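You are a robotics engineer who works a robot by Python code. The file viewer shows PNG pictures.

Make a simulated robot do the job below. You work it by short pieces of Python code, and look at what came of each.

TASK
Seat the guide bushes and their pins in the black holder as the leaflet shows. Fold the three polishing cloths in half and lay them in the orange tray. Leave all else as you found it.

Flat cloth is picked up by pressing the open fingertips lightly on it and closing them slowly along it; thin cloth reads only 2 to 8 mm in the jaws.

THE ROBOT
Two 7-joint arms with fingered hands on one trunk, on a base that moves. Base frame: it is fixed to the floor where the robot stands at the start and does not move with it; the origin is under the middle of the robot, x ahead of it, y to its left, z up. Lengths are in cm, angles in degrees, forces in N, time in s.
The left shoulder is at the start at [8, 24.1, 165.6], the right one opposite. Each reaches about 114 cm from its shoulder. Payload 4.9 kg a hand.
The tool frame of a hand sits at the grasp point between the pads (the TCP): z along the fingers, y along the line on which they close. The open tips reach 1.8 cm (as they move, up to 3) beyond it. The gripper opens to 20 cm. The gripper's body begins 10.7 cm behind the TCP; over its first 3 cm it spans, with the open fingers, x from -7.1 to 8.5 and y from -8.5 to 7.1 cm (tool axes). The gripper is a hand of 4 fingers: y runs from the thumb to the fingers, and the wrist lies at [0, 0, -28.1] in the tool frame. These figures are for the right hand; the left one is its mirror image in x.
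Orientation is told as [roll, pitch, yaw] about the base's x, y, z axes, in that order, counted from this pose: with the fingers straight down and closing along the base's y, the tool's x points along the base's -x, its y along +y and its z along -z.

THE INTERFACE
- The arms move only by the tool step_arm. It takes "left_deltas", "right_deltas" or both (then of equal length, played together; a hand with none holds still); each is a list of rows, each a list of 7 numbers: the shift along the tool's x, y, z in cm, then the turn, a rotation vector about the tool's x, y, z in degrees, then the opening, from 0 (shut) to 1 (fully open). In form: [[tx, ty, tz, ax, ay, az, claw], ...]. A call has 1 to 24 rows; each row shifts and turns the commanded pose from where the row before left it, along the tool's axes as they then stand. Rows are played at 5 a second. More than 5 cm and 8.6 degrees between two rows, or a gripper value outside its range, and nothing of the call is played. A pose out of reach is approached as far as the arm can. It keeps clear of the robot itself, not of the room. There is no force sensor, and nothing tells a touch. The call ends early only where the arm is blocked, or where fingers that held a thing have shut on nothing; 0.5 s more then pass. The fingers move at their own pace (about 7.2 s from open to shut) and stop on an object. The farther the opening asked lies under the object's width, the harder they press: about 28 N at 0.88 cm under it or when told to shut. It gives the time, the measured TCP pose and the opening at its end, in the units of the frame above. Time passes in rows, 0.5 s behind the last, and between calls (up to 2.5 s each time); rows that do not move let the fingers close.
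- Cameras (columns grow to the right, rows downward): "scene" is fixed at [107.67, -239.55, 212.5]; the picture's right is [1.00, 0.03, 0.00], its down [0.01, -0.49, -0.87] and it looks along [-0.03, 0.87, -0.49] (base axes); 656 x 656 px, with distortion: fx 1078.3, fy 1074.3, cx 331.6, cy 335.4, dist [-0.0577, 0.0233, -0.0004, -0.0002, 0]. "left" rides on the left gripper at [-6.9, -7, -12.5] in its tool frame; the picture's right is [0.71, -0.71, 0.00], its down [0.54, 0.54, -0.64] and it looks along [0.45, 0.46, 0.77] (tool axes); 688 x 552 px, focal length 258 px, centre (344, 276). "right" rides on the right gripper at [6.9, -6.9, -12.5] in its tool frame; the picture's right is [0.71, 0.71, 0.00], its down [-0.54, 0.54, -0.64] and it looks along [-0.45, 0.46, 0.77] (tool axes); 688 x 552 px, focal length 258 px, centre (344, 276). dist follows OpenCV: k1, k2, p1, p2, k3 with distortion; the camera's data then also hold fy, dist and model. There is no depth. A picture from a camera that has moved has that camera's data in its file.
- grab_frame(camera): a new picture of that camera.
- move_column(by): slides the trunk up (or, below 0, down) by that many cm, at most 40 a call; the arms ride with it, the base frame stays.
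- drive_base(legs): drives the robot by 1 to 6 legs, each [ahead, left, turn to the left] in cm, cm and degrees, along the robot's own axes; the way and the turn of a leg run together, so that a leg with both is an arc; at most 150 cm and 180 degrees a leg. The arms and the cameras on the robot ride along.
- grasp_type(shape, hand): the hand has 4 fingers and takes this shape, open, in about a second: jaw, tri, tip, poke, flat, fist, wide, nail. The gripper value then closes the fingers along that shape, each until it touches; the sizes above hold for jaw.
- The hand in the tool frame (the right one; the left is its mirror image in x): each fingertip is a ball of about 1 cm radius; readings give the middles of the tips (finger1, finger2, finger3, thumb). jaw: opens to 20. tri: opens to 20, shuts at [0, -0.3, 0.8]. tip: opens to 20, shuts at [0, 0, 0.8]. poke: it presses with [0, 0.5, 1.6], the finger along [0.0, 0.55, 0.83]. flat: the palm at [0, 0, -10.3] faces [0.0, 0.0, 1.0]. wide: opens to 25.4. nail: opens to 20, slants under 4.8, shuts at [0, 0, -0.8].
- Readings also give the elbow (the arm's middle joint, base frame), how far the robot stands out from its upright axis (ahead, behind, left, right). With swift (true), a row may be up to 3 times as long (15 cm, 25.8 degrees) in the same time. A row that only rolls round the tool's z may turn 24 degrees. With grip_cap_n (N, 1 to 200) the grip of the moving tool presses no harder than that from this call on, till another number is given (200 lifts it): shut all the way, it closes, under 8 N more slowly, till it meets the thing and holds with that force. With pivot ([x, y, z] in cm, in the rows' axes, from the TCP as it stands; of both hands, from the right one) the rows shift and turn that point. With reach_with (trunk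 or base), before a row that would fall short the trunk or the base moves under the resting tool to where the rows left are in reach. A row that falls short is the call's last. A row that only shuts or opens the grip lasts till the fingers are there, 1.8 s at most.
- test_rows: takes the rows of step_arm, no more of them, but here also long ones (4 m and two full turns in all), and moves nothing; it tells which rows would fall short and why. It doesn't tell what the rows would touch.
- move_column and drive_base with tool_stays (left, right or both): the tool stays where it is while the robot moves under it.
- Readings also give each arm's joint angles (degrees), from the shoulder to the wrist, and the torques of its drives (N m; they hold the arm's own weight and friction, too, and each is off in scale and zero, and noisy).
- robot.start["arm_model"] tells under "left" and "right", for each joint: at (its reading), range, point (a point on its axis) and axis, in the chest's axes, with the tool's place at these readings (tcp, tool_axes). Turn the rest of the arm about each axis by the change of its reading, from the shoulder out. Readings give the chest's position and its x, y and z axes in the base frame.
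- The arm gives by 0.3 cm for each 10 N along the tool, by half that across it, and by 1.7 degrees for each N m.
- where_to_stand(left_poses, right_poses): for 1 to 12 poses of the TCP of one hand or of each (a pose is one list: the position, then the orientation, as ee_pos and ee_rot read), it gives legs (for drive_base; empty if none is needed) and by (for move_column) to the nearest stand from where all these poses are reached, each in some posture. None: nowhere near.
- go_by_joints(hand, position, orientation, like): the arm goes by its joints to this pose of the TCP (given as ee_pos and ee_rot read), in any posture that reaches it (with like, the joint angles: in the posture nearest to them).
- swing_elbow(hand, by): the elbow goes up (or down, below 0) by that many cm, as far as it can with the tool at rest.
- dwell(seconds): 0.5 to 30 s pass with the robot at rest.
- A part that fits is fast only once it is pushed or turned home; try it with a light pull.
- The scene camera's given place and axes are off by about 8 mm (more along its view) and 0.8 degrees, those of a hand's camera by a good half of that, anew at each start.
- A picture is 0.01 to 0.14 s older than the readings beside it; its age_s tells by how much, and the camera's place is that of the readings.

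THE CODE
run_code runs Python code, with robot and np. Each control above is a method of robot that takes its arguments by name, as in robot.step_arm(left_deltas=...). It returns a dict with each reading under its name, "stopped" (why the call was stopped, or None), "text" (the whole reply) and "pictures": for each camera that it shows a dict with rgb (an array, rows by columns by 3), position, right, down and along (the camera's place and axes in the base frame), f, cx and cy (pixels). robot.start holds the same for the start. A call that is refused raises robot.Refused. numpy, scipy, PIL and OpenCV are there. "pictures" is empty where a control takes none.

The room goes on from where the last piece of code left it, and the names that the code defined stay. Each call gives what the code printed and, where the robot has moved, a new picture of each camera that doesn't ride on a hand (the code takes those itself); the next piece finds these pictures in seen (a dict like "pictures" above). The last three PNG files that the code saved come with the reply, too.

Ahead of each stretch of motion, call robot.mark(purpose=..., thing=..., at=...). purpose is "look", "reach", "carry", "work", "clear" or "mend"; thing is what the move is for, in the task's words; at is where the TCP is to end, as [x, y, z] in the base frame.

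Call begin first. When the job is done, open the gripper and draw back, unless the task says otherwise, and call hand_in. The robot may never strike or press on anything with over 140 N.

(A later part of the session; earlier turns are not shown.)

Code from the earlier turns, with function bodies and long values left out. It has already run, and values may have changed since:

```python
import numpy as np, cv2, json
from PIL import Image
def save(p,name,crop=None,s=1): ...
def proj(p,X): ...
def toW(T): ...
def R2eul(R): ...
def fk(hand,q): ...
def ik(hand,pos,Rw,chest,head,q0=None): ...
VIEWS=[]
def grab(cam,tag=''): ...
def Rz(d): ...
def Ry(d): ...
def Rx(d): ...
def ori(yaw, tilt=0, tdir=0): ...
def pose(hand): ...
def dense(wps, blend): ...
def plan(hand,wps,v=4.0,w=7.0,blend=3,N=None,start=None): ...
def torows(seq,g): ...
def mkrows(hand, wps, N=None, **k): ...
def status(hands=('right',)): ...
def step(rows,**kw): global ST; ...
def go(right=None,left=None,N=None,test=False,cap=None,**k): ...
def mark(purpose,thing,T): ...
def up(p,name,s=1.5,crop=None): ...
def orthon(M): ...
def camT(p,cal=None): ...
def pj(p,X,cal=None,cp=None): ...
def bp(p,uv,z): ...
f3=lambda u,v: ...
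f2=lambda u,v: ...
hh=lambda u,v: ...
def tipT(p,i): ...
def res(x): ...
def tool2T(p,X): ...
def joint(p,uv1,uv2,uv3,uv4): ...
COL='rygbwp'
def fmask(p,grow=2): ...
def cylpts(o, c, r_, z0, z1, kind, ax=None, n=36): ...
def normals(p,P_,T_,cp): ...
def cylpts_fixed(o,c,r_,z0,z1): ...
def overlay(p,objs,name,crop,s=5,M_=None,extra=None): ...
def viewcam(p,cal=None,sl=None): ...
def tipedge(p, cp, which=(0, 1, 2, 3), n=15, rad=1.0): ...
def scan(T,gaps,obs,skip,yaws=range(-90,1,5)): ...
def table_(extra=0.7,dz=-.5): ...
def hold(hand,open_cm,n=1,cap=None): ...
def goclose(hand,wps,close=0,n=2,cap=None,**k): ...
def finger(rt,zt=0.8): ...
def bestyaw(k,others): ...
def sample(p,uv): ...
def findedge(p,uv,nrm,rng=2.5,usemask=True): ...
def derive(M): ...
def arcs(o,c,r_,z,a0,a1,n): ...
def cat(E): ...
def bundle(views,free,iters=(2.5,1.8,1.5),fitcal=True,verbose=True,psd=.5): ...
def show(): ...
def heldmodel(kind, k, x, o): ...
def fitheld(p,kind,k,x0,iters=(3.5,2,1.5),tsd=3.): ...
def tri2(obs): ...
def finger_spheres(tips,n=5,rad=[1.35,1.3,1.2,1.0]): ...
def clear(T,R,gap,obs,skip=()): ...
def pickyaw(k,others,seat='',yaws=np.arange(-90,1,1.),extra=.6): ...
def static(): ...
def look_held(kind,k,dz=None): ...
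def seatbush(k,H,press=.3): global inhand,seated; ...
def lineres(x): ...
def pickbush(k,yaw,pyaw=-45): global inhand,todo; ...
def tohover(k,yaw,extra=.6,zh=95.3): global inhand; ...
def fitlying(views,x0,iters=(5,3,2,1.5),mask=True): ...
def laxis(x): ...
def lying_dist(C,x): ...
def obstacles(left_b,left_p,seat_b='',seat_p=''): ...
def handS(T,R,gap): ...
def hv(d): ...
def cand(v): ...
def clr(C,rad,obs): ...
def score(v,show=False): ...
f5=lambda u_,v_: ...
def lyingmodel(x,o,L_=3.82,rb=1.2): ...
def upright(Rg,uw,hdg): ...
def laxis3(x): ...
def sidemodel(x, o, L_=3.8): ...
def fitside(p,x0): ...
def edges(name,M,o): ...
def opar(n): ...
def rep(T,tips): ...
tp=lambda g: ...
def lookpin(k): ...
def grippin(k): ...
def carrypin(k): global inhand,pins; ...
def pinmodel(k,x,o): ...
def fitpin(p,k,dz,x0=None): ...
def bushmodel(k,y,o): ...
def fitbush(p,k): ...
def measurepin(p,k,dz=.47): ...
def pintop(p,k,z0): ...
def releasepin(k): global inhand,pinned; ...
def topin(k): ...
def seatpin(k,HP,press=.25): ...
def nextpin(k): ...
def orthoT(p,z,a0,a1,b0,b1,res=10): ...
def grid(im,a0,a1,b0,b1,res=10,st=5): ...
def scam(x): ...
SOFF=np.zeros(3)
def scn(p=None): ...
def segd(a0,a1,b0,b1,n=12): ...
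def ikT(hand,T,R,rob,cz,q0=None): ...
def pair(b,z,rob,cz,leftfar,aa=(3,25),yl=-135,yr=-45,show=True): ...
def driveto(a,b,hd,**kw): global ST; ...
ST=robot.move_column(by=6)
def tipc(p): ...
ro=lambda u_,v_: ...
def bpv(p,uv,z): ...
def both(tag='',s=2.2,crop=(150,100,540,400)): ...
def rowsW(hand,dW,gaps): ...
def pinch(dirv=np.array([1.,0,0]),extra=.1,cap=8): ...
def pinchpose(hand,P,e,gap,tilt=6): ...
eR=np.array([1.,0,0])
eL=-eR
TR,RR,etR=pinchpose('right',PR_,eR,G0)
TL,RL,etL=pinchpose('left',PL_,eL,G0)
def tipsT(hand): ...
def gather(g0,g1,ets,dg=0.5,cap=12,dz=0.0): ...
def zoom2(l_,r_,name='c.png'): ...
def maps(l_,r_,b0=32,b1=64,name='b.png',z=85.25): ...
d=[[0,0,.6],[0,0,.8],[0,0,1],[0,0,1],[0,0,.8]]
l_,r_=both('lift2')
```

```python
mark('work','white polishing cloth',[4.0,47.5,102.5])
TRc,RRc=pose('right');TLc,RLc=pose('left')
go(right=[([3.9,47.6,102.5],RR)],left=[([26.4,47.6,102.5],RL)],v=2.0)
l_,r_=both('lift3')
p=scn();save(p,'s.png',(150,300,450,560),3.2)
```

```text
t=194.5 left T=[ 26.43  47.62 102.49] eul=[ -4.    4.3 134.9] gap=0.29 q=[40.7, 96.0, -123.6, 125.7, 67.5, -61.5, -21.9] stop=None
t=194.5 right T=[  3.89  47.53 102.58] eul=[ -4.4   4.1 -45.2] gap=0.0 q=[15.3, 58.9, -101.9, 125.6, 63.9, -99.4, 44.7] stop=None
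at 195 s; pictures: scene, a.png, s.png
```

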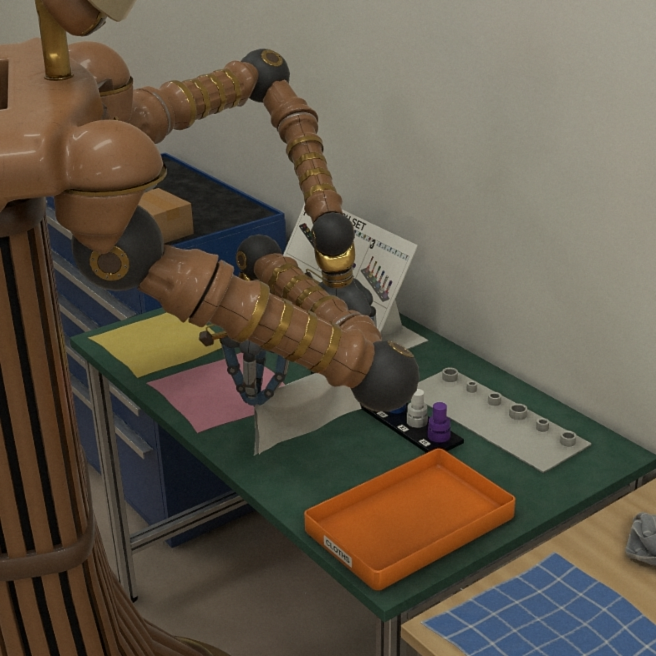

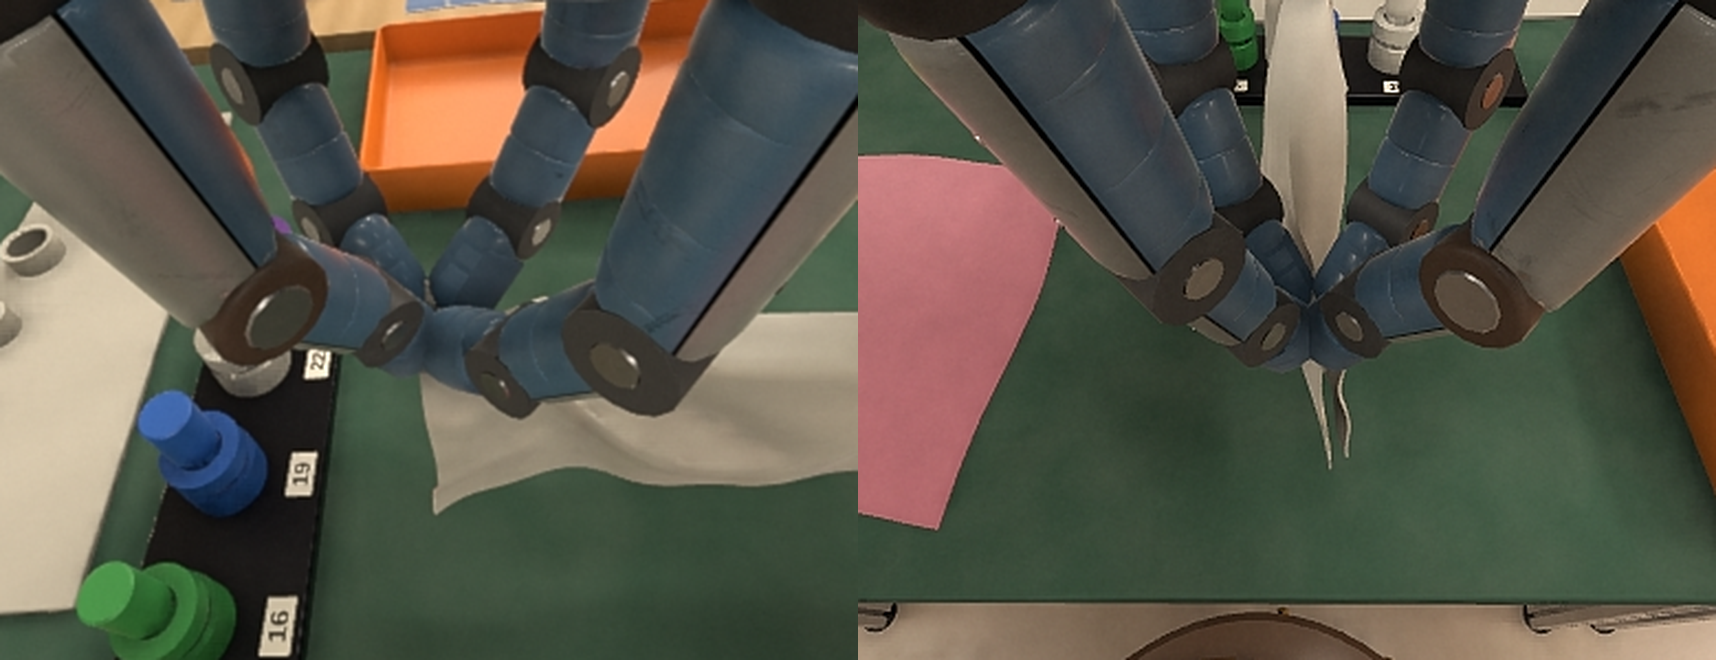

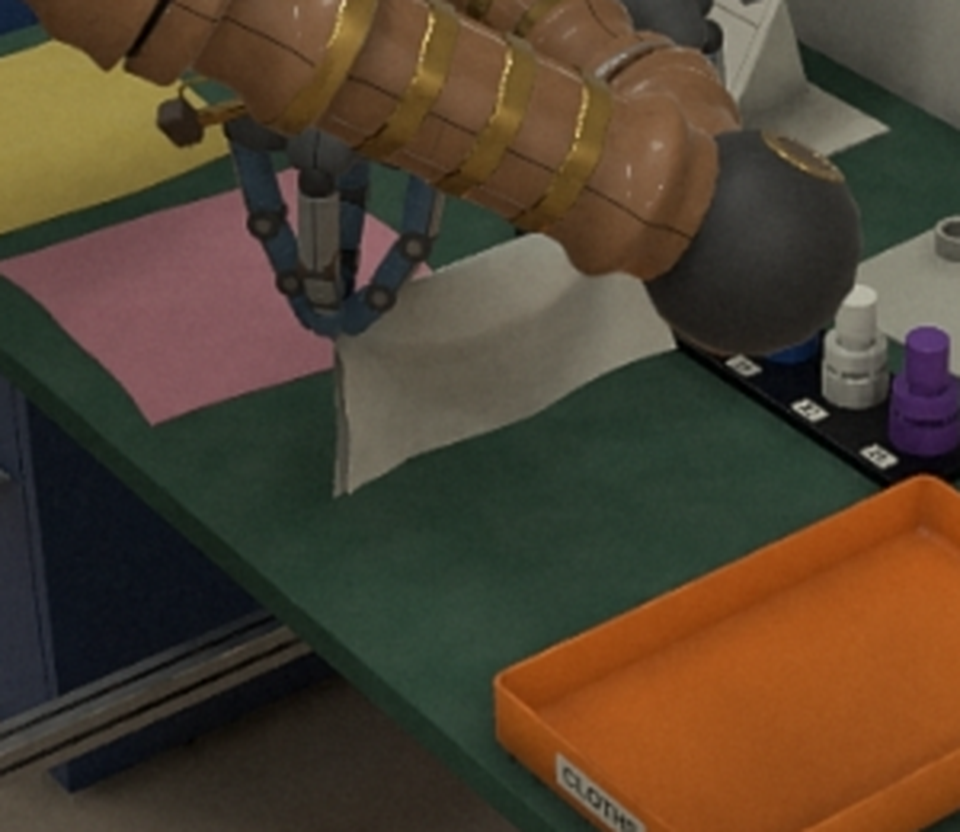

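```python
def unrot(x,y,side,s=2.2,crop=(150,100,540,400)):
    W=int((crop[2]-crop[0])*s);H=int((crop[3]-crop[1])*s)
    if side=='right': x-=W
    return np.array([crop[0]+(W-x)/s,crop[1]+(H-y)/s])
print(unrot(1330,467,'right'),unrot(436,513,'left'))
up(l_,'b.png',1.5);up(r_,'c.png',1.5)
```

```text
[325.45 187.73] [341.82 166.82]
at 195 s; pictures: b.png, c.png
```

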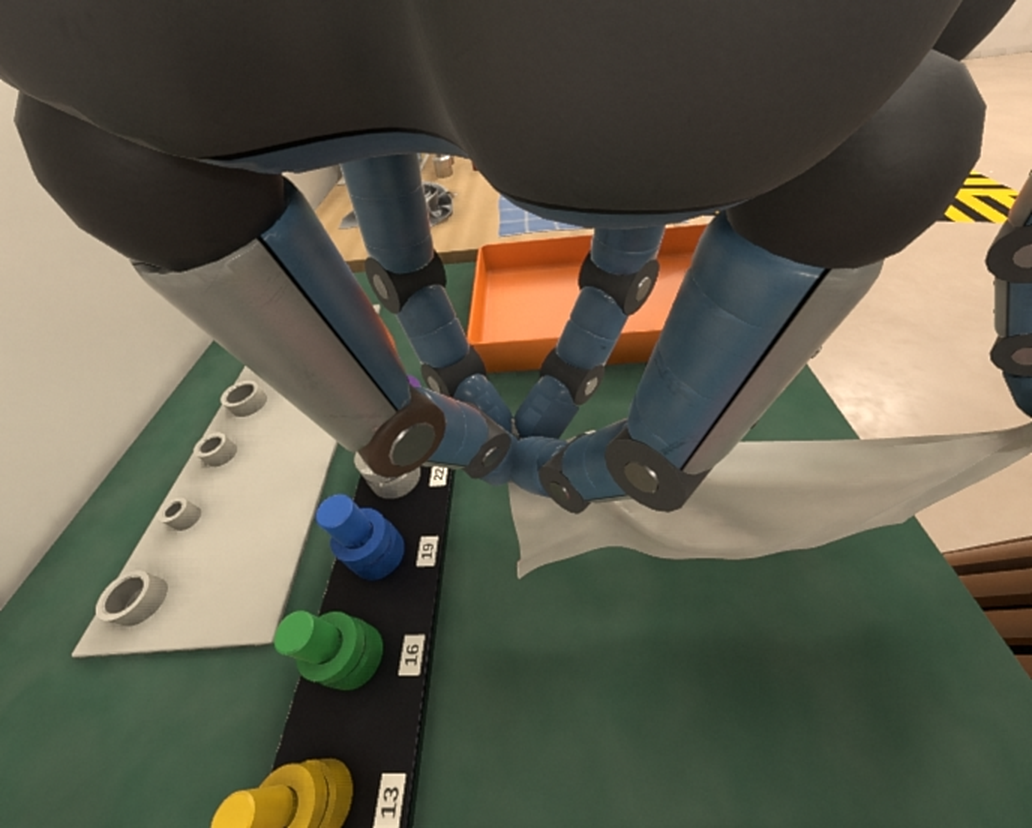

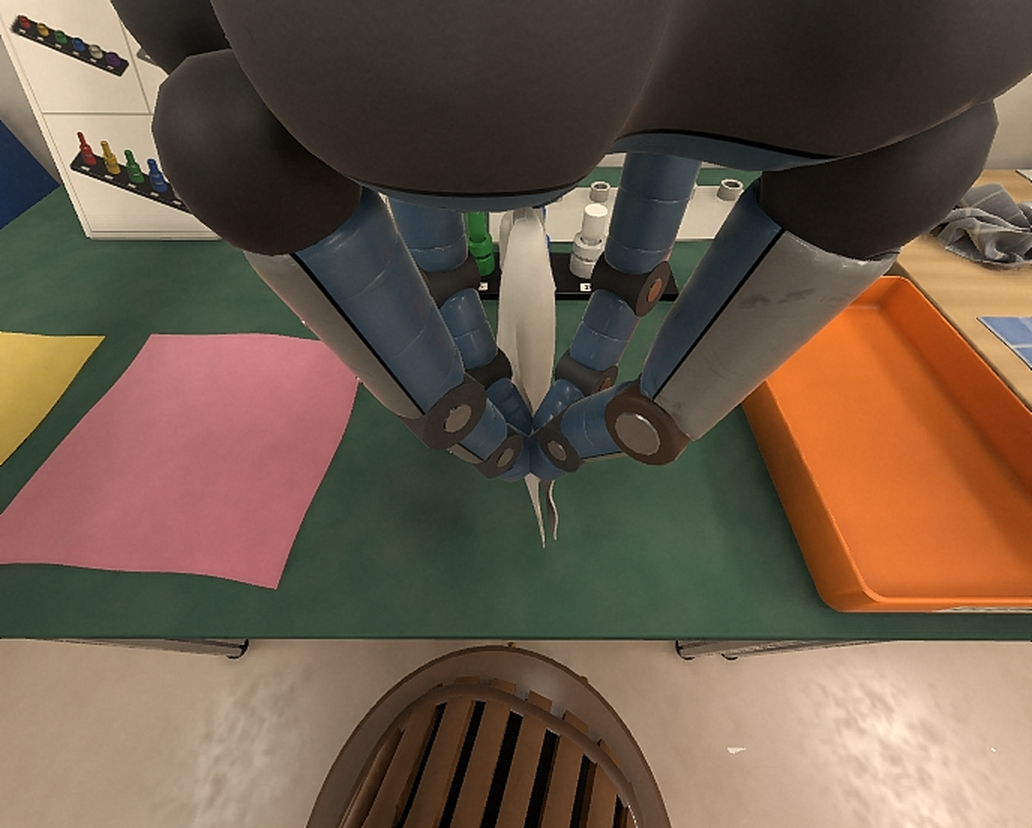

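```python
def ray(p,uv):
    if p.get('cam','scene')=='scene':
        from scipy.optimize import least_squares as lsq
        pts=[]
        for z in (85.,105.):
            s_=lsq(lambda x:(proj(p,toW(np.array([[x[0],x[1],z]])+SOFF))[0]-uv),[15,45]).x;pts.append(np.r_[s_,z])
        v=pts[0]-pts[1];return pts[1],v/np.linalg.norm(v)
    o,R=viewcam(p);v=R@np.array([(uv[0]-p['cx'])/p['f'],(uv[1]-p['cy'])/p['f'],1]);return o,v/np.linalg.norm(v)
def tri3(obs):
    A_=np.zeros((3,3));b=np.zeros(3);rs=[ray(p,np.array(uv,float)) for p,uv in obs]
    for o,v in rs: Mx=np.eye(3)-np.outer(v,v);A_+=Mx;b+=Mx@o
    X=np.linalg.solve(A_,b);return X,[round(float(np.linalg.norm(np.cross(X-o,v))),2) for o,v in rs]
print('near +b layer',tri3([(p,(150+335/3.2,300+497/3.2)),(r_,unrot(1330,467,'right')),(l_,(688-912/1.5,552-518/1.5))]))
print('near -b layer',tri3([(p,(150+350/3.2,300+494/3.2)),(r_,unrot(1346,457,'right'))]))
print('far',tri3([(p,(150+678/3.2,300+349/3.2)),(l_,unrot(436,513,'left'))]))
print(tipsT('left'),tipsT('right'))
```

```text
near +b layer (array([ 2.5 , 46.14, 89.63]), [0.21, 0.2, 0.09])
near -b layer (array([ 3.04, 45.47, 89.87]), [0.06, 0.06])
far (array([28.72, 47.91, 88.48]), [1.49, 1.49])
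[[ 25.73  48.56 101.79]
 [ 25.42  46.68 101.91]
 [ 27.27  46.77 102.04]
 [ 27.    48.05 101.61]] [[  3.27  48.27 101.49]
 [  4.54  48.45 101.5 ]
 [  4.56  46.46 101.48]
 [  3.22  46.97 101.63]]
at 195 s; pictures: none, as the robot has not moved
```

```python
def trayclear(T,R,gap):
    C,r=handS(T,R,gap);best=9
    for (ax,v,sg) in ((0,-0.3,1),(0,32.3,-1),(1,4.8,1),(1,25.6,-1)):
        dr=(C[:,ax]-v)*sg;dz=C[:,2]-89.4
        dr=np.where(dr>0,dr,np.where(dr>-.4,0,-dr-.4))
        d=(np.where(dz>0,np.hypot(dr,dz),dr)-r).min();best=min(best,d)
    return round(float(best),2)
AR,AL=4.9,27.4
for b,z,g in ((11.5,87.6,0.5),(11.5,87.6,3),(10.5,88,3),(9.5,89,3),(9.5,91,4)):
    print(b,z,g,trayclear([AR,b,z],RR,g),trayclear([AL,b,z],RL,g))
def two(path,aR=AR,aL=AL,R_=None,L_=None):
    R_=RR if R_ is None else R_;L_=RL if L_ is None else L_
    return dict(right=[([aR,x[0],x[1]],R_)+tuple(x[2:]) for x in path],left=[([aL,x[0],x[1]],L_)+tuple(x[2:]) for x in path])
path=[(40,104),(24.5,104),(24,98.7),(20.5,97.2),(11.5,87.6)]
go(**two(path),v=3.5,blend=2,test=True)
```

```text
11.5 87.6 0.5 1.66 1.37
11.5 87.6 3 0.79 0.51
10.5 88 3 0.9 0.6
9.5 89 3 0.35 0.35
9.5 91 4 1.19 1.19
14 rows every row is in reach
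left fingertips at the last pose, as now bent (base frame): [[125.6, -77.1, 86.9], [126.6, -78.7, 86.8], [128.0, -77.5, 87.1], [126.9, -76.7, 86.7]]
right fingertips at the last pose, as now bent (base frame): [[108.2, -91.0, 86.3], [109.1, -90.1, 86.3], [110.4, -91.6, 86.3], [109.0, -92.1, 86.5]]
at 196 s; pictures: scene
```

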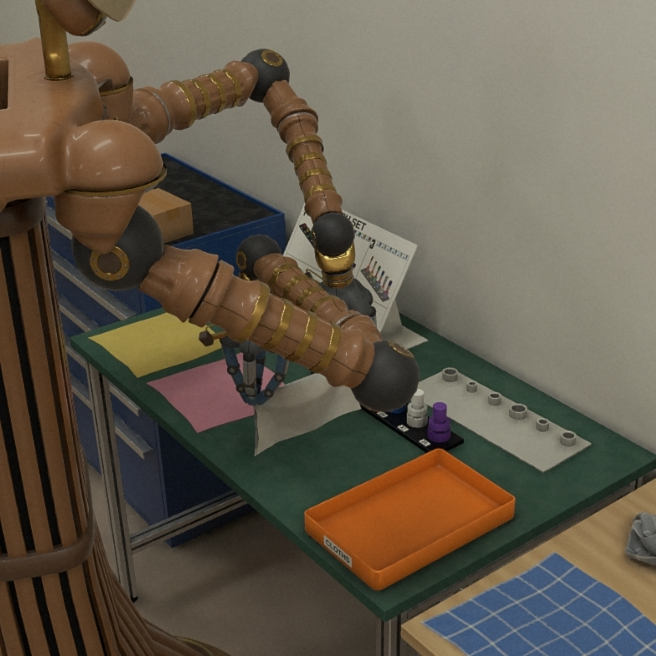

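```python
mark('carry','white polishing cloth',[AR,11.5,87.9])
go(**two([(42,104),(25,104),(23.8,98.8),(20.5,97.2),(18.5,95.3)]),v=2.6,blend=2)
l_,r_=both('lay1')
p=scn();save(p,'s.png',(270,380,540,610),3.5)
```

```text
t=199.7 left T=[27.26 18.39 95.22] eul=[ -4.5   4.2 134.9] gap=0.29 q=[5.8, 82.7, -116.5, 85.0, 77.5, -64.8, -27.5] stop=None
t=199.7 right T=[ 4.96 18.56 95.18] eul=[ -3.9   4.2 -45.1] gap=0.0 q=[55.8, 68.2, -118.2, 125.3, 60.4, -84.9, 9.9] stop=None
at 200 s; pictures: scene, a.png, s.png
```

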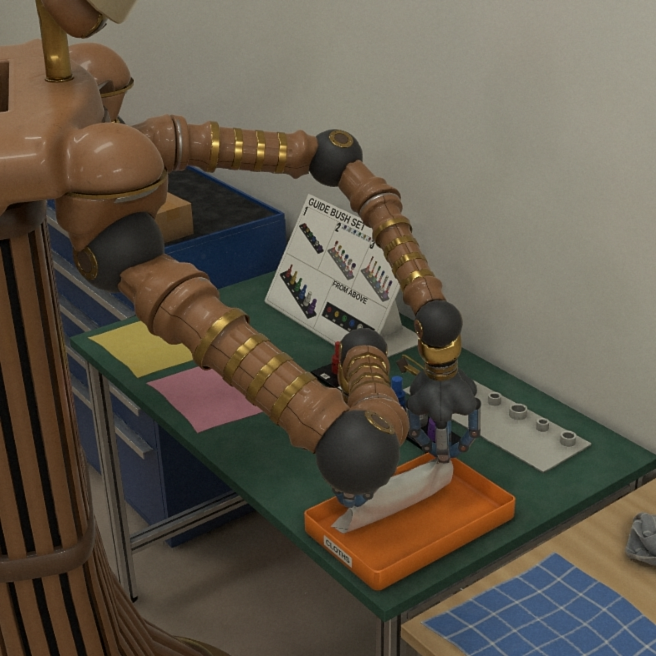

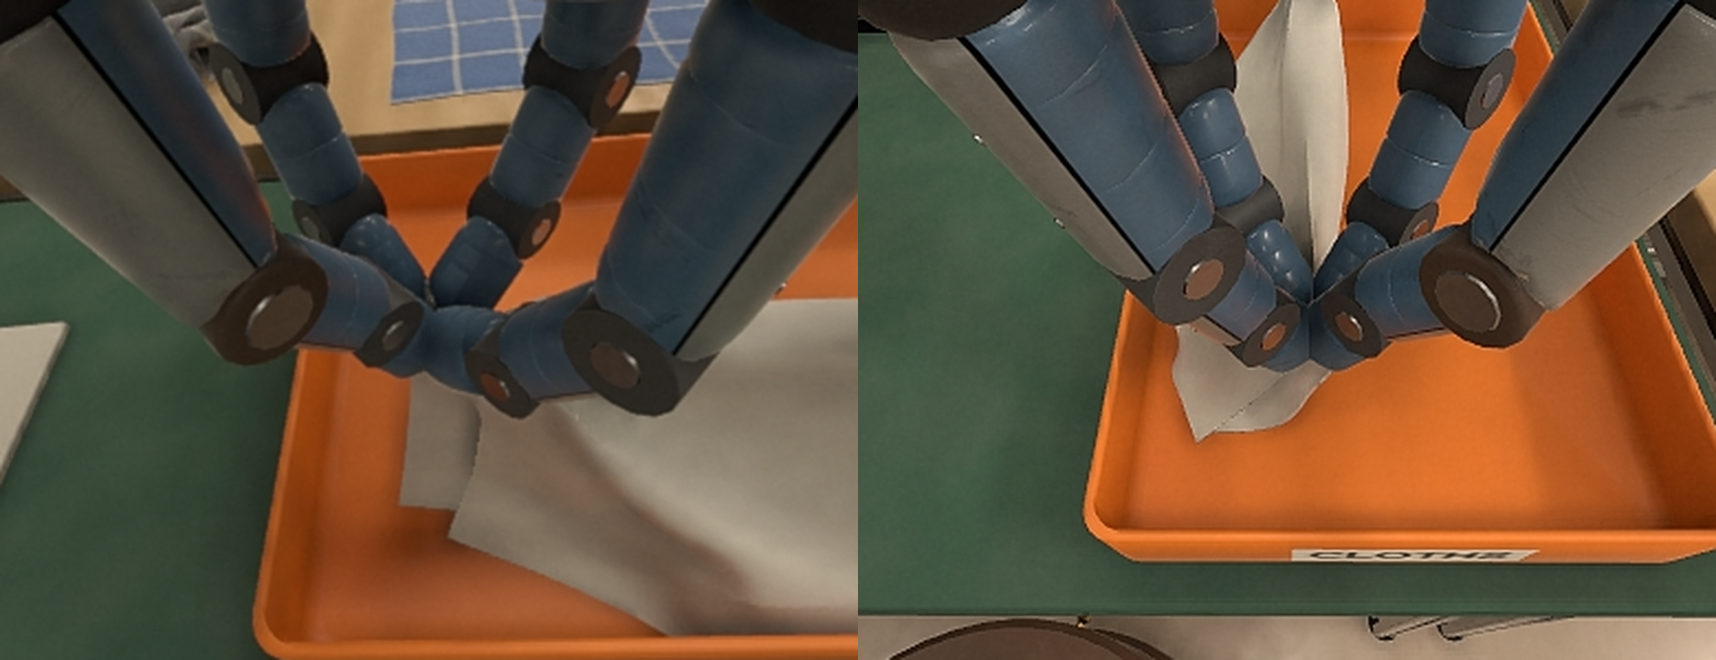

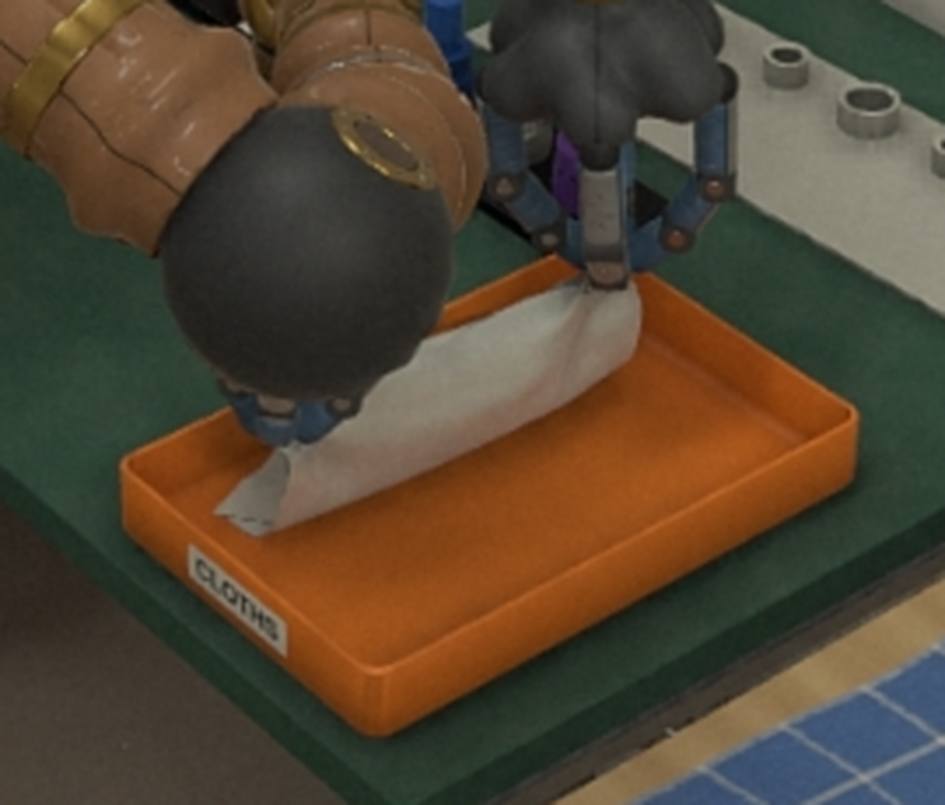

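```python
for uv in ((400,505),(449,538),(668,633)): print(bpv(l_,unrot(*uv,'left'),85.7))
for uv in ((1199,441),(1172,370)): print(bpv(r_,unrot(*uv,'right'),85.7))
maps(l_,r_,0,30,z=85.7)
```

```text
[29.27 20.6  85.7 ]
[27.43 21.81 85.7 ]
[20.46 24.8  85.7 ]
[ 3.86 22.86 85.7 ]
[ 7.01 24.35 85.7 ]
at 200 s; pictures: b.png
```

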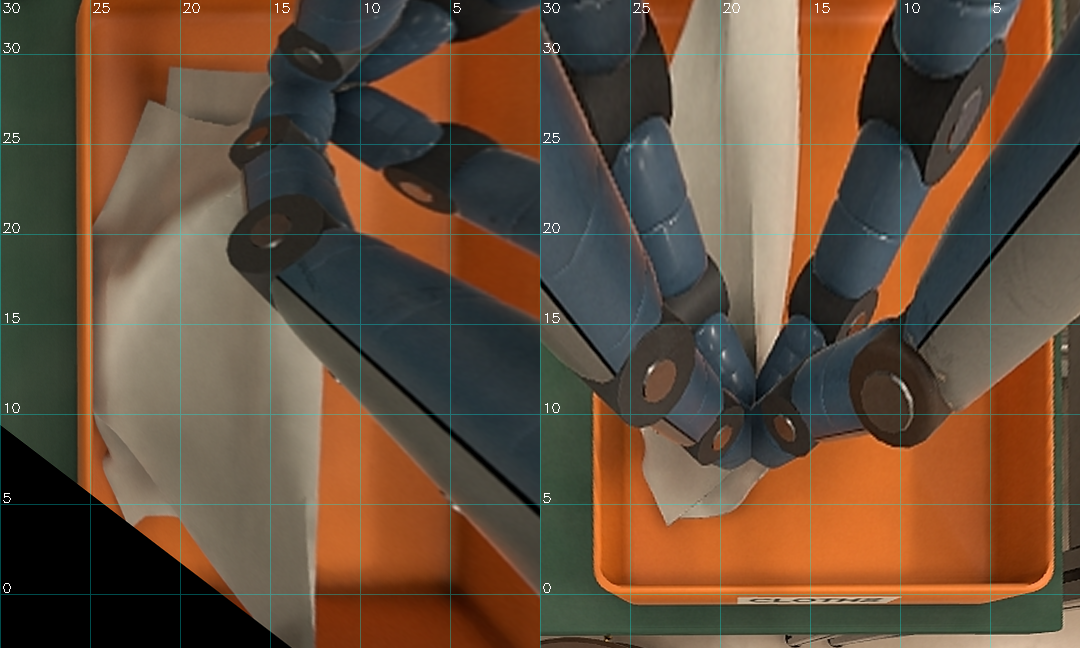

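```python
mark('carry','white polishing cloth',[AR,10.6,87.9])
Pth=two([(14.2,92),(11.4,88.9),(10.6,87.9)]);Pth['left'][-1]=([AL,10.6,87.6],RL)
go(**Pth,v=2.0,blend=1)
print(tipsT('left'),tipsT('right'))
l_,r_=both('lay2')
p=scn();save(p,'s.png',(270,380,540,610),3.5);maps(l_,r_,0,30,z=85.7)
```

```text
t=201.7 left T=[27.44 10.61 87.58] eul=[ -4.5   4.1 134.9] gap=0.29 q=[-7.2, 74.3, -115.3, 61.1, 80.4, -61.4, -36.8] stop=None
t=201.7 right T=[ 4.96 10.66 87.89] eul=[ -4.3   4.3 -45.2] gap=0.0 q=[61.2, 67.8, -123.5, 114.9, 58.2, -76.7, -2.0] stop=None
[[26.74 11.56 86.89]
 [26.43  9.67 86.99]
 [28.29  9.77 87.12]
 [28.02 11.06 86.71]] [[ 4.34 11.41 86.8 ]
 [ 5.61 11.58 86.82]
 [ 5.63  9.6  86.78]
 [ 4.29 10.1  86.94]]
at 202 s; pictures: scene, a.png, s.png, b.png
```

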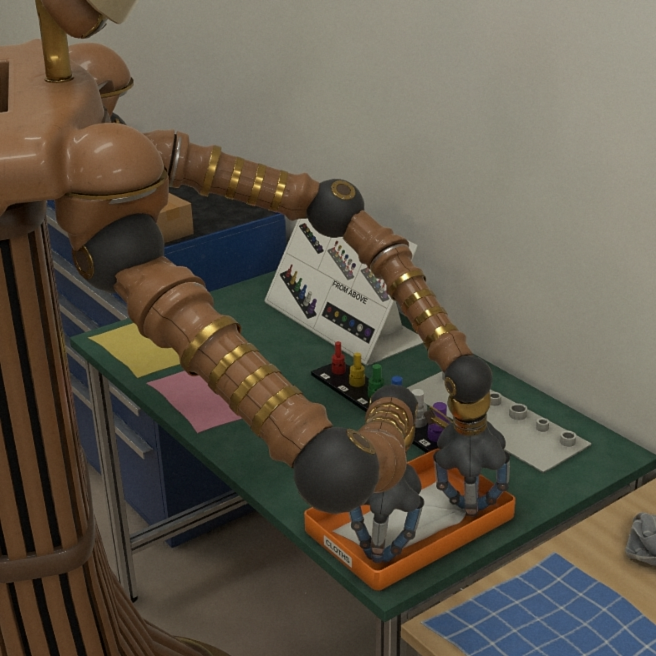

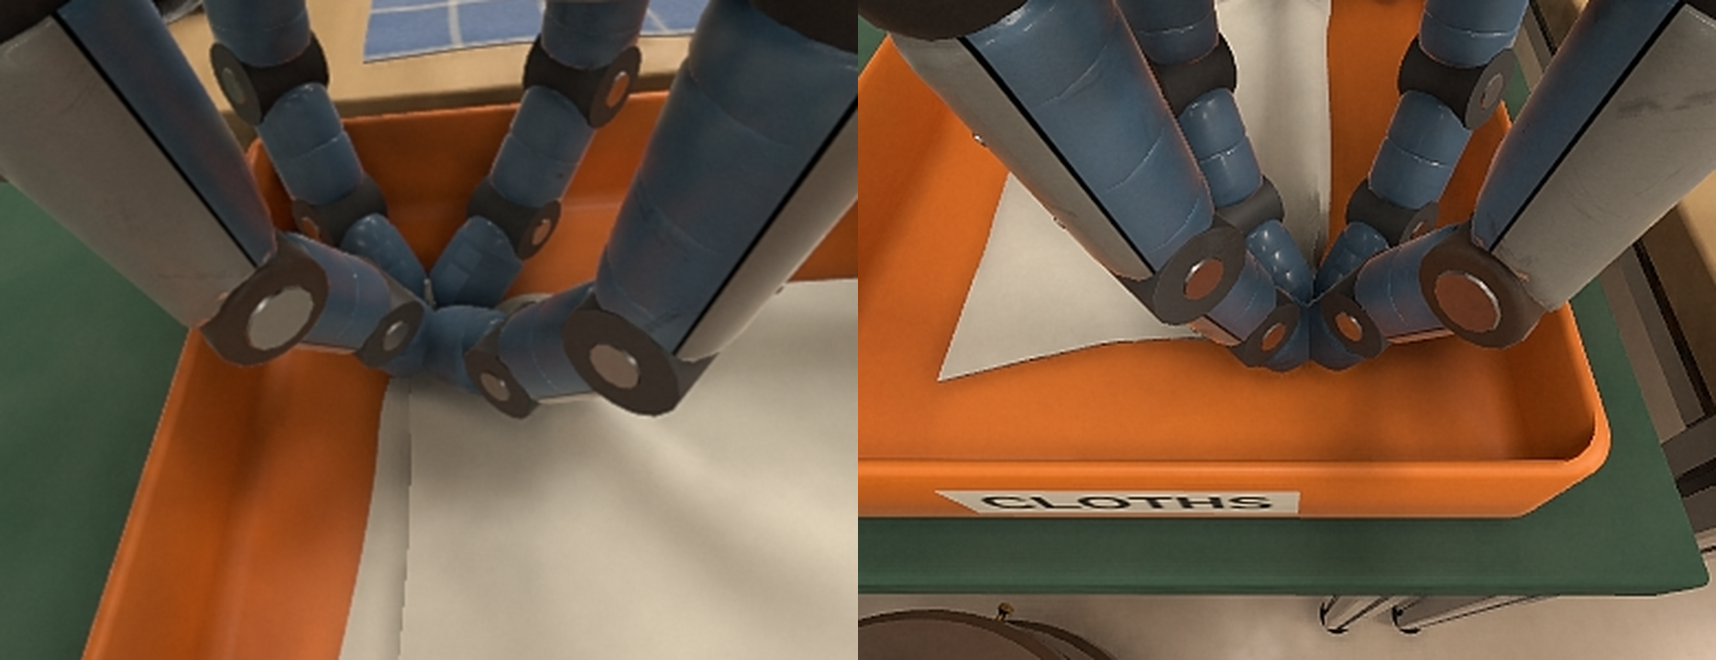

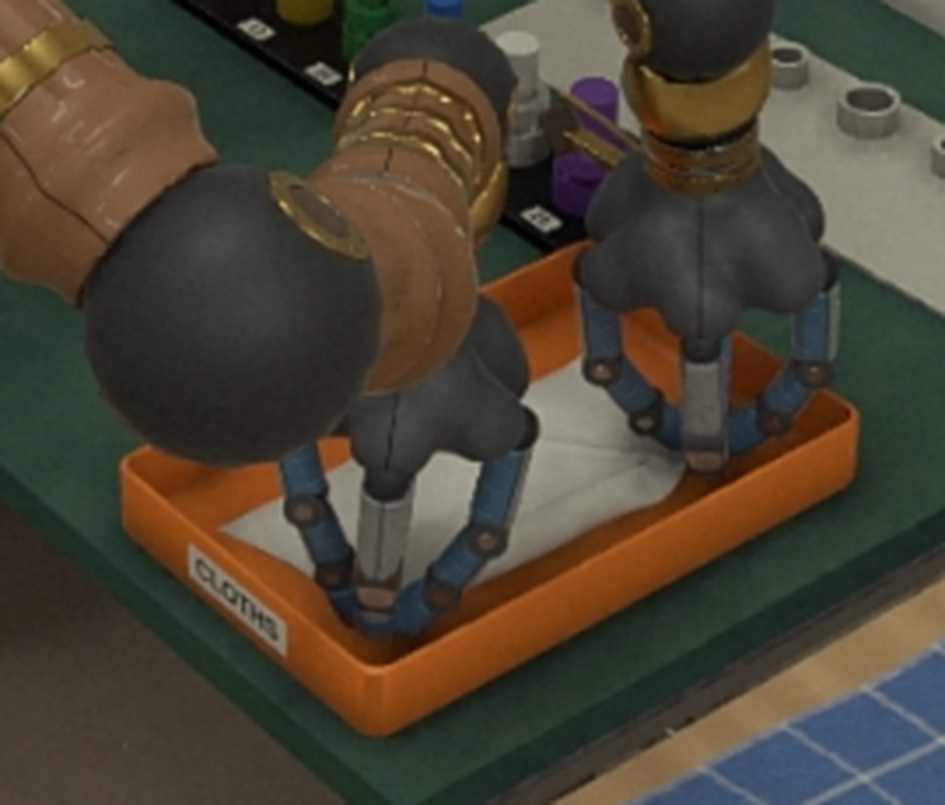

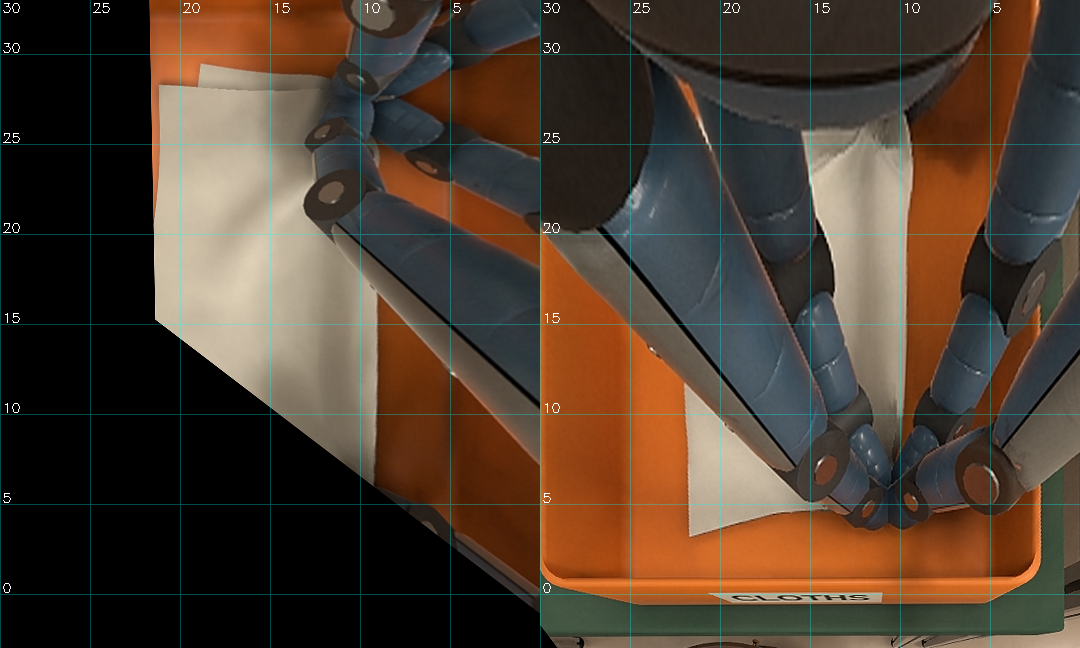

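```python
mark('clear','white polishing cloth',[AR,16,98])
dR=[[0,0,0],[0,-.2,.1],[0,-.35,.15],[0,-.4,.3],[0,-.3,.8],[0,.1,1.6],[0,.8,2.4],[0,1.8,2.6],[0,2.0,1.6]]
dL=[[0,0,0],[-.1,-.2,.1],[-.1,-.35,.25],[0,-.4,.4],[0,-.3,.9],[0,.1,1.6],[0,.8,2.4],[0,1.8,2.6],[0,2.0,1.6]]
gs=[1.5,2,2.5,2.5,2.5,3,4,5,6]
step({'left':rowsW('left',dL,gs),'right':rowsW('right',dR,gs)})
l_,r_=both('rel1')
p=scn();save(p,'s.png',(270,380,540,610),3.5);maps(l_,r_,0,30,z=85.7)
```

```text
t=204.9 left T=[27.26 14.14 97.45] eul=[ -4.4   4.4 134.9] gap=5.95 q=[1.2, 83.5, -114.3, 79.4, 80.8, -66.4, -29.9] stop=None
t=204.9 right T=[ 4.9  14.09 97.41] eul=[ -4.4   4.2 -45.2] gap=5.97 q=[59.7, 72.0, -116.5, 125.7, 64.0, -84.5, 5.2] stop=None
at 205 s; pictures: scene, a.png, s.png, b.png
```

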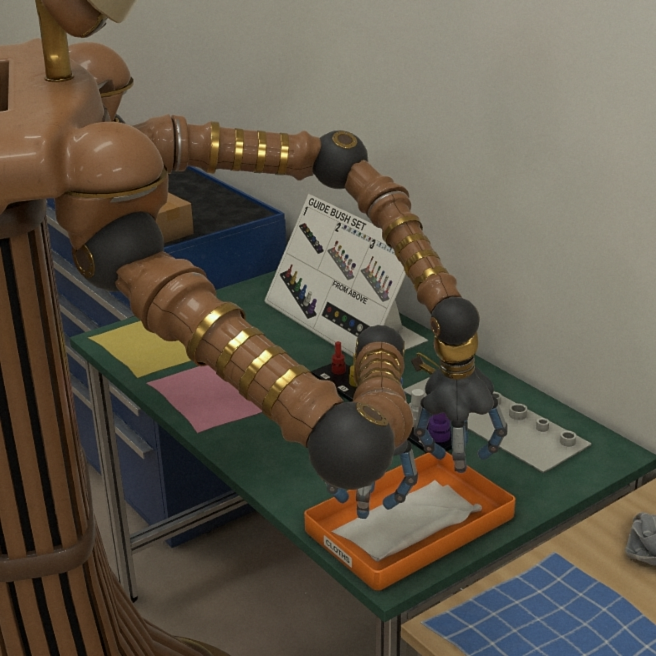

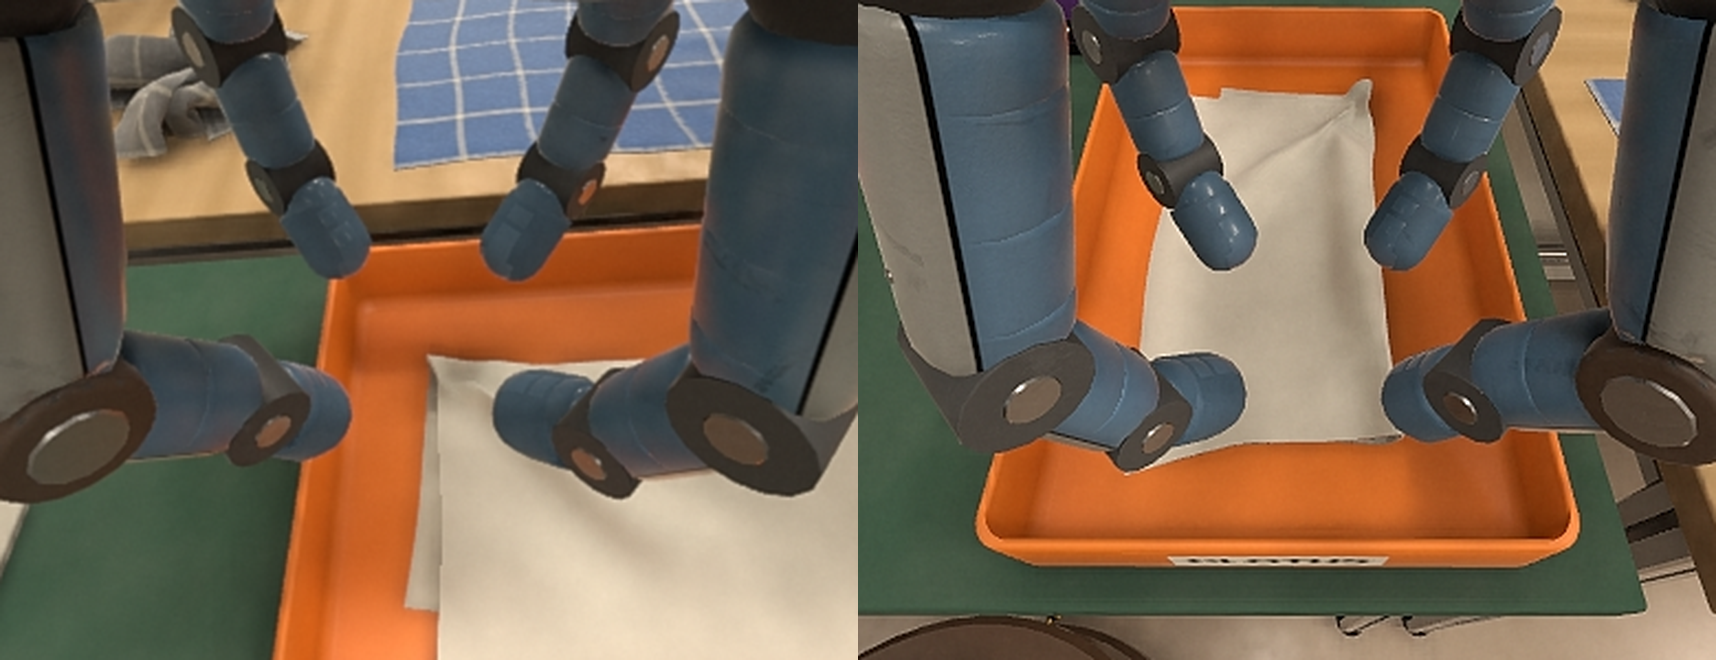

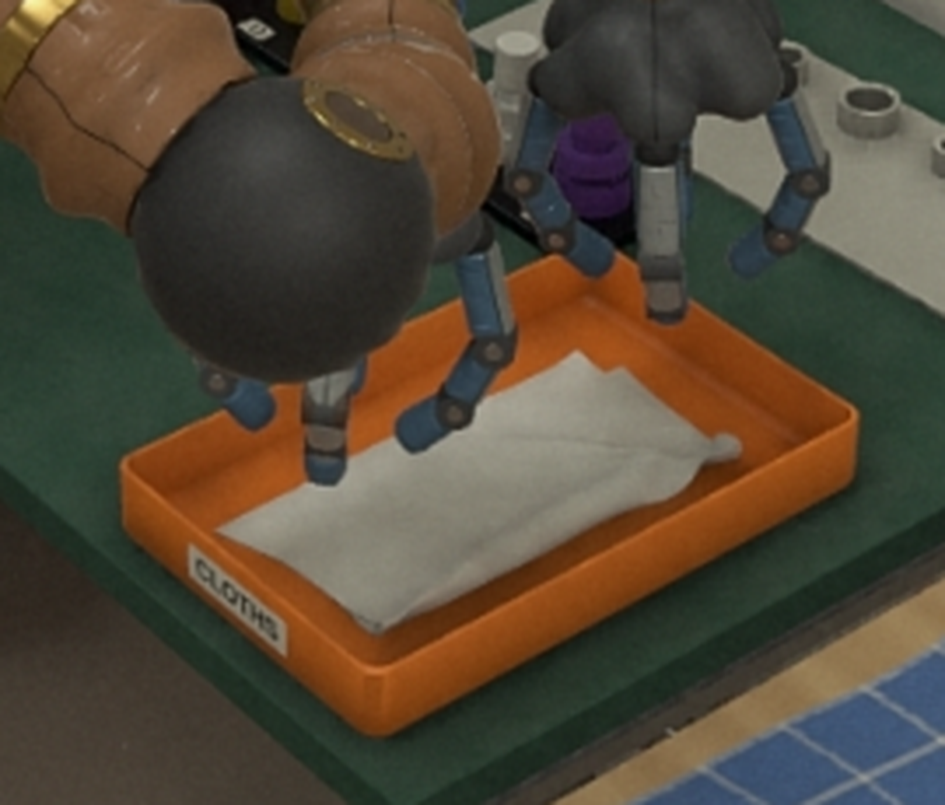

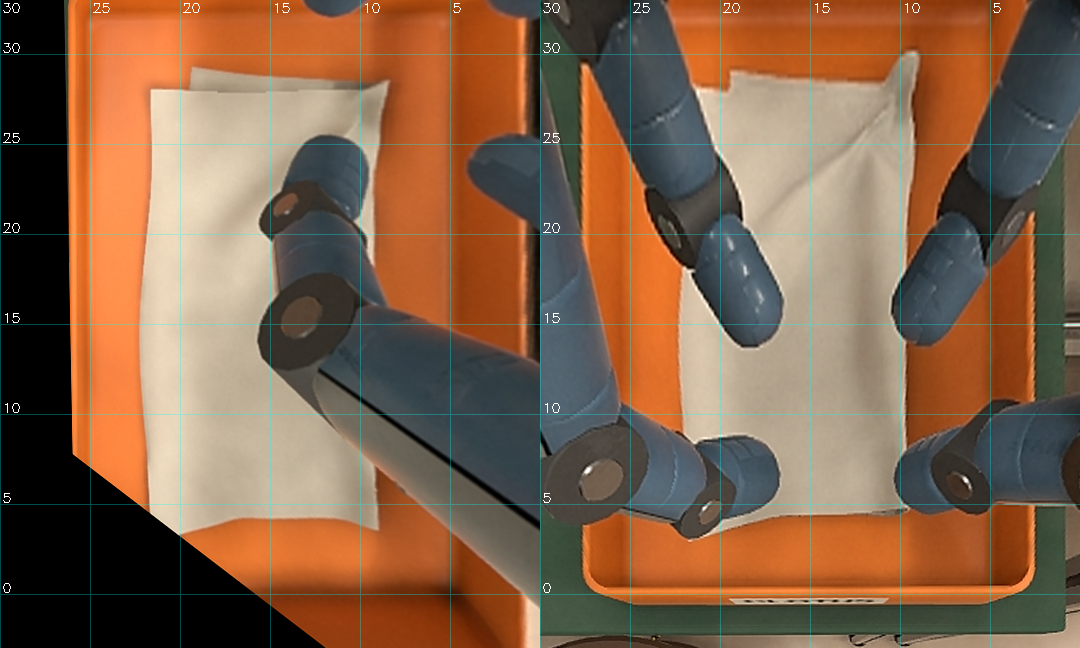

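```python
r3=[v for v in VIEWS if v['tag']=='lift3' and v['cam']=='right'][-1]
im1=grid(orthoT(r3,85.25,-3,33,60,96,18),-3,33,60,96,18)
im2=grid(orthoT(scn(),85.25,-3,33,60,96,18),-3,33,60,96,18)
save(np.hstack([im1,im2]),'b.png')
print(eR,eL)
```

```text
[1. 0. 0.] [-1. -0. -0.]
at 205 s; pictures: b.png
```

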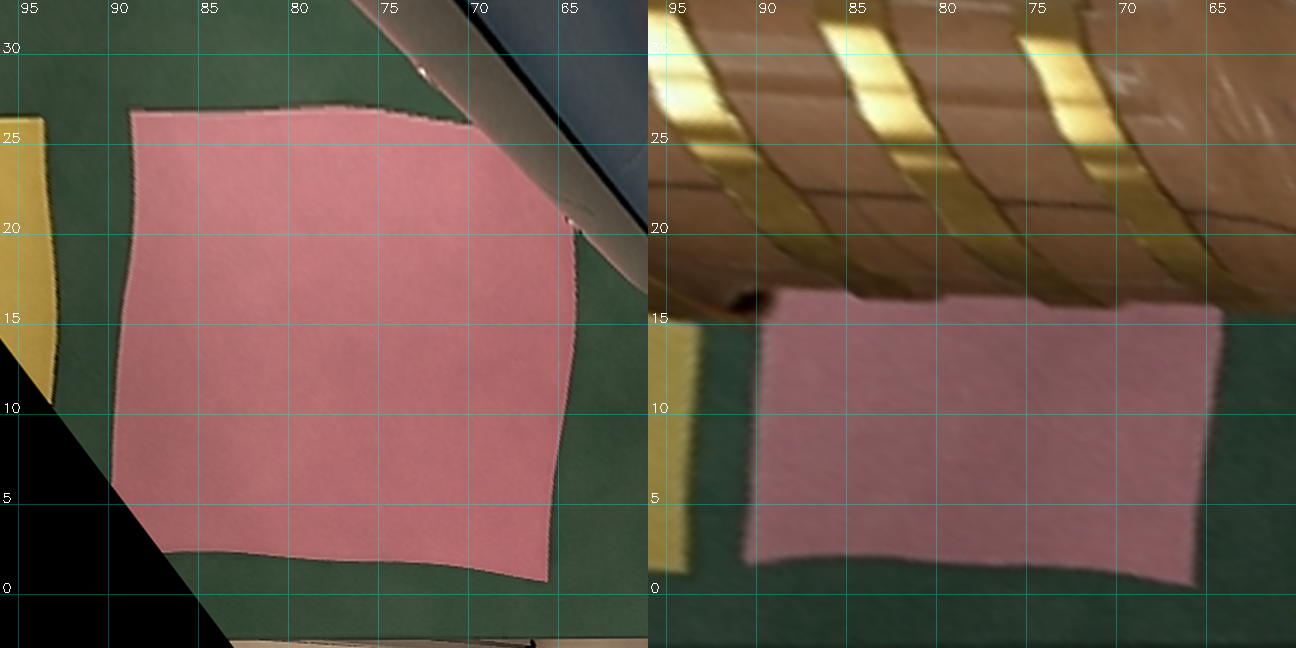

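```python
RRw,RLw=RR.copy(),RL.copy()
def clothposes(PR,PL,G):
    e=np.array(PL,float)-np.array(PR,float);e[2]=0;e/=np.linalg.norm(e)
    return pinchpose('right',PR,e,G),pinchpose('left',PL,-e,G)
G0=9.2
(TR,RR,etR),(TL,RL,etL)=clothposes((4.2,77.9,85.85),(24.7,76.45,85.95),G0)
print(TR,TL,etR,etL,R2eul(RR),R2eul(RL))
up3=np.array([0,0,3.6])
Rp=[([3.5,30,98],None,G0),([1.0,68,96.5],RR,G0),(TR+up3,RR,G0)]
Lp=[([27.3,30,98],None,G0),([28.0,67,97.5],RL,G0),(TL+up3,RL,G0)]
print(clear(TL,RL,G0,obstacles('','',COL,COL)),clear([28,67,97.5],RL,G0,obstacles('','',COL,COL)),clear((TL+up3+[28,67,97.5])/2,RL,G0,obstacles('','',COL,COL)))
go(right=Rp,left=Lp,v=4.6,blend=4,test=True)
```

```text
[ 0.36 78.17 87.06] [28.54 76.18 87.16] [-0.71  0.71  0.  ] [-0.71  0.71  0.  ] [ -4.25   4.24 -49.2 ] [ -4.25   4.24 130.8 ]
(3.85, 'Dr') (6.27, 'Qy') (4.12, 'Qr')
16 rows every row is in reach
left fingertips at the last pose, as now bent (base frame): [[83.8, -25.1, 89.6], [86.9, -29.6, 89.6], [91.4, -26.5, 90.2], [88.4, -21.9, 90.2]]
right fingertips at the last pose, as now bent (base frame): [[60.1, -41.3, 90.4], [64.6, -38.2, 89.8], [67.9, -42.8, 89.8], [63.2, -45.9, 90.4]]
at 205 s; pictures: scene
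```

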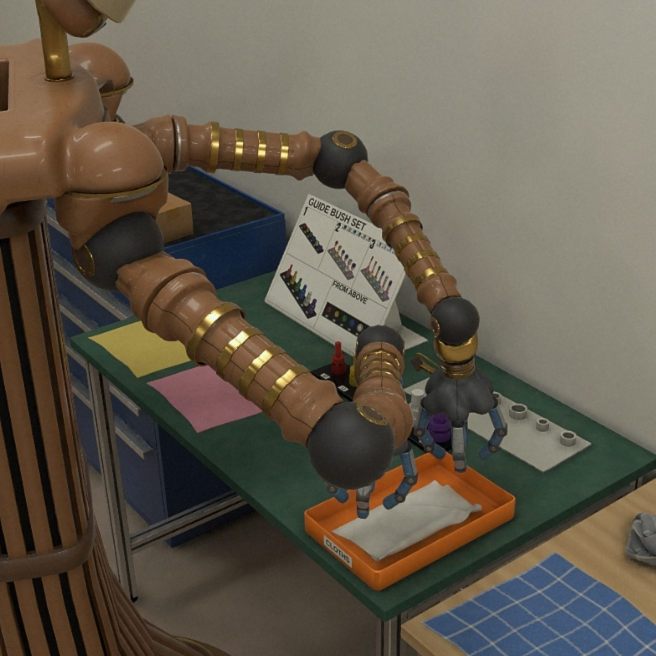

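```python
mark('reach','pink polishing cloth',TR)
go(right=Rp,left=Lp,v=4.6,blend=4)
l_,r_=both('phover');maps(l_,r_,61,93)
print(tipsT('left'),tipsT('right'))
```

```text
t=208.7 left T=[28.81 76.28 90.72] eul=[ -4.1   4.2 130.6] gap=9.17 q=[79.2, 86.7, -135.7, 121.5, 51.6, -52.9, -59.0] stop=None
t=208.7 right T=[ 0.31 78.33 90.92] eul=[ -4.5   4.3 -49.2] gap=9.2 q=[-32.2, 49.5, -85.4, 85.5, 55.2, -89.8, 52.7] stop=None
[[25.15 80.5  89.51]
 [24.64 72.57 89.46]
 [32.46 72.16 90.32]
 [33.07 79.85 90.29]] [[-3.3  82.49 90.6 ]
 [ 4.48 81.99 89.66]
 [ 3.89 74.12 89.65]
 [-3.9  74.69 90.54]]
at 209 s; pictures: scene, a.png, b.png
```

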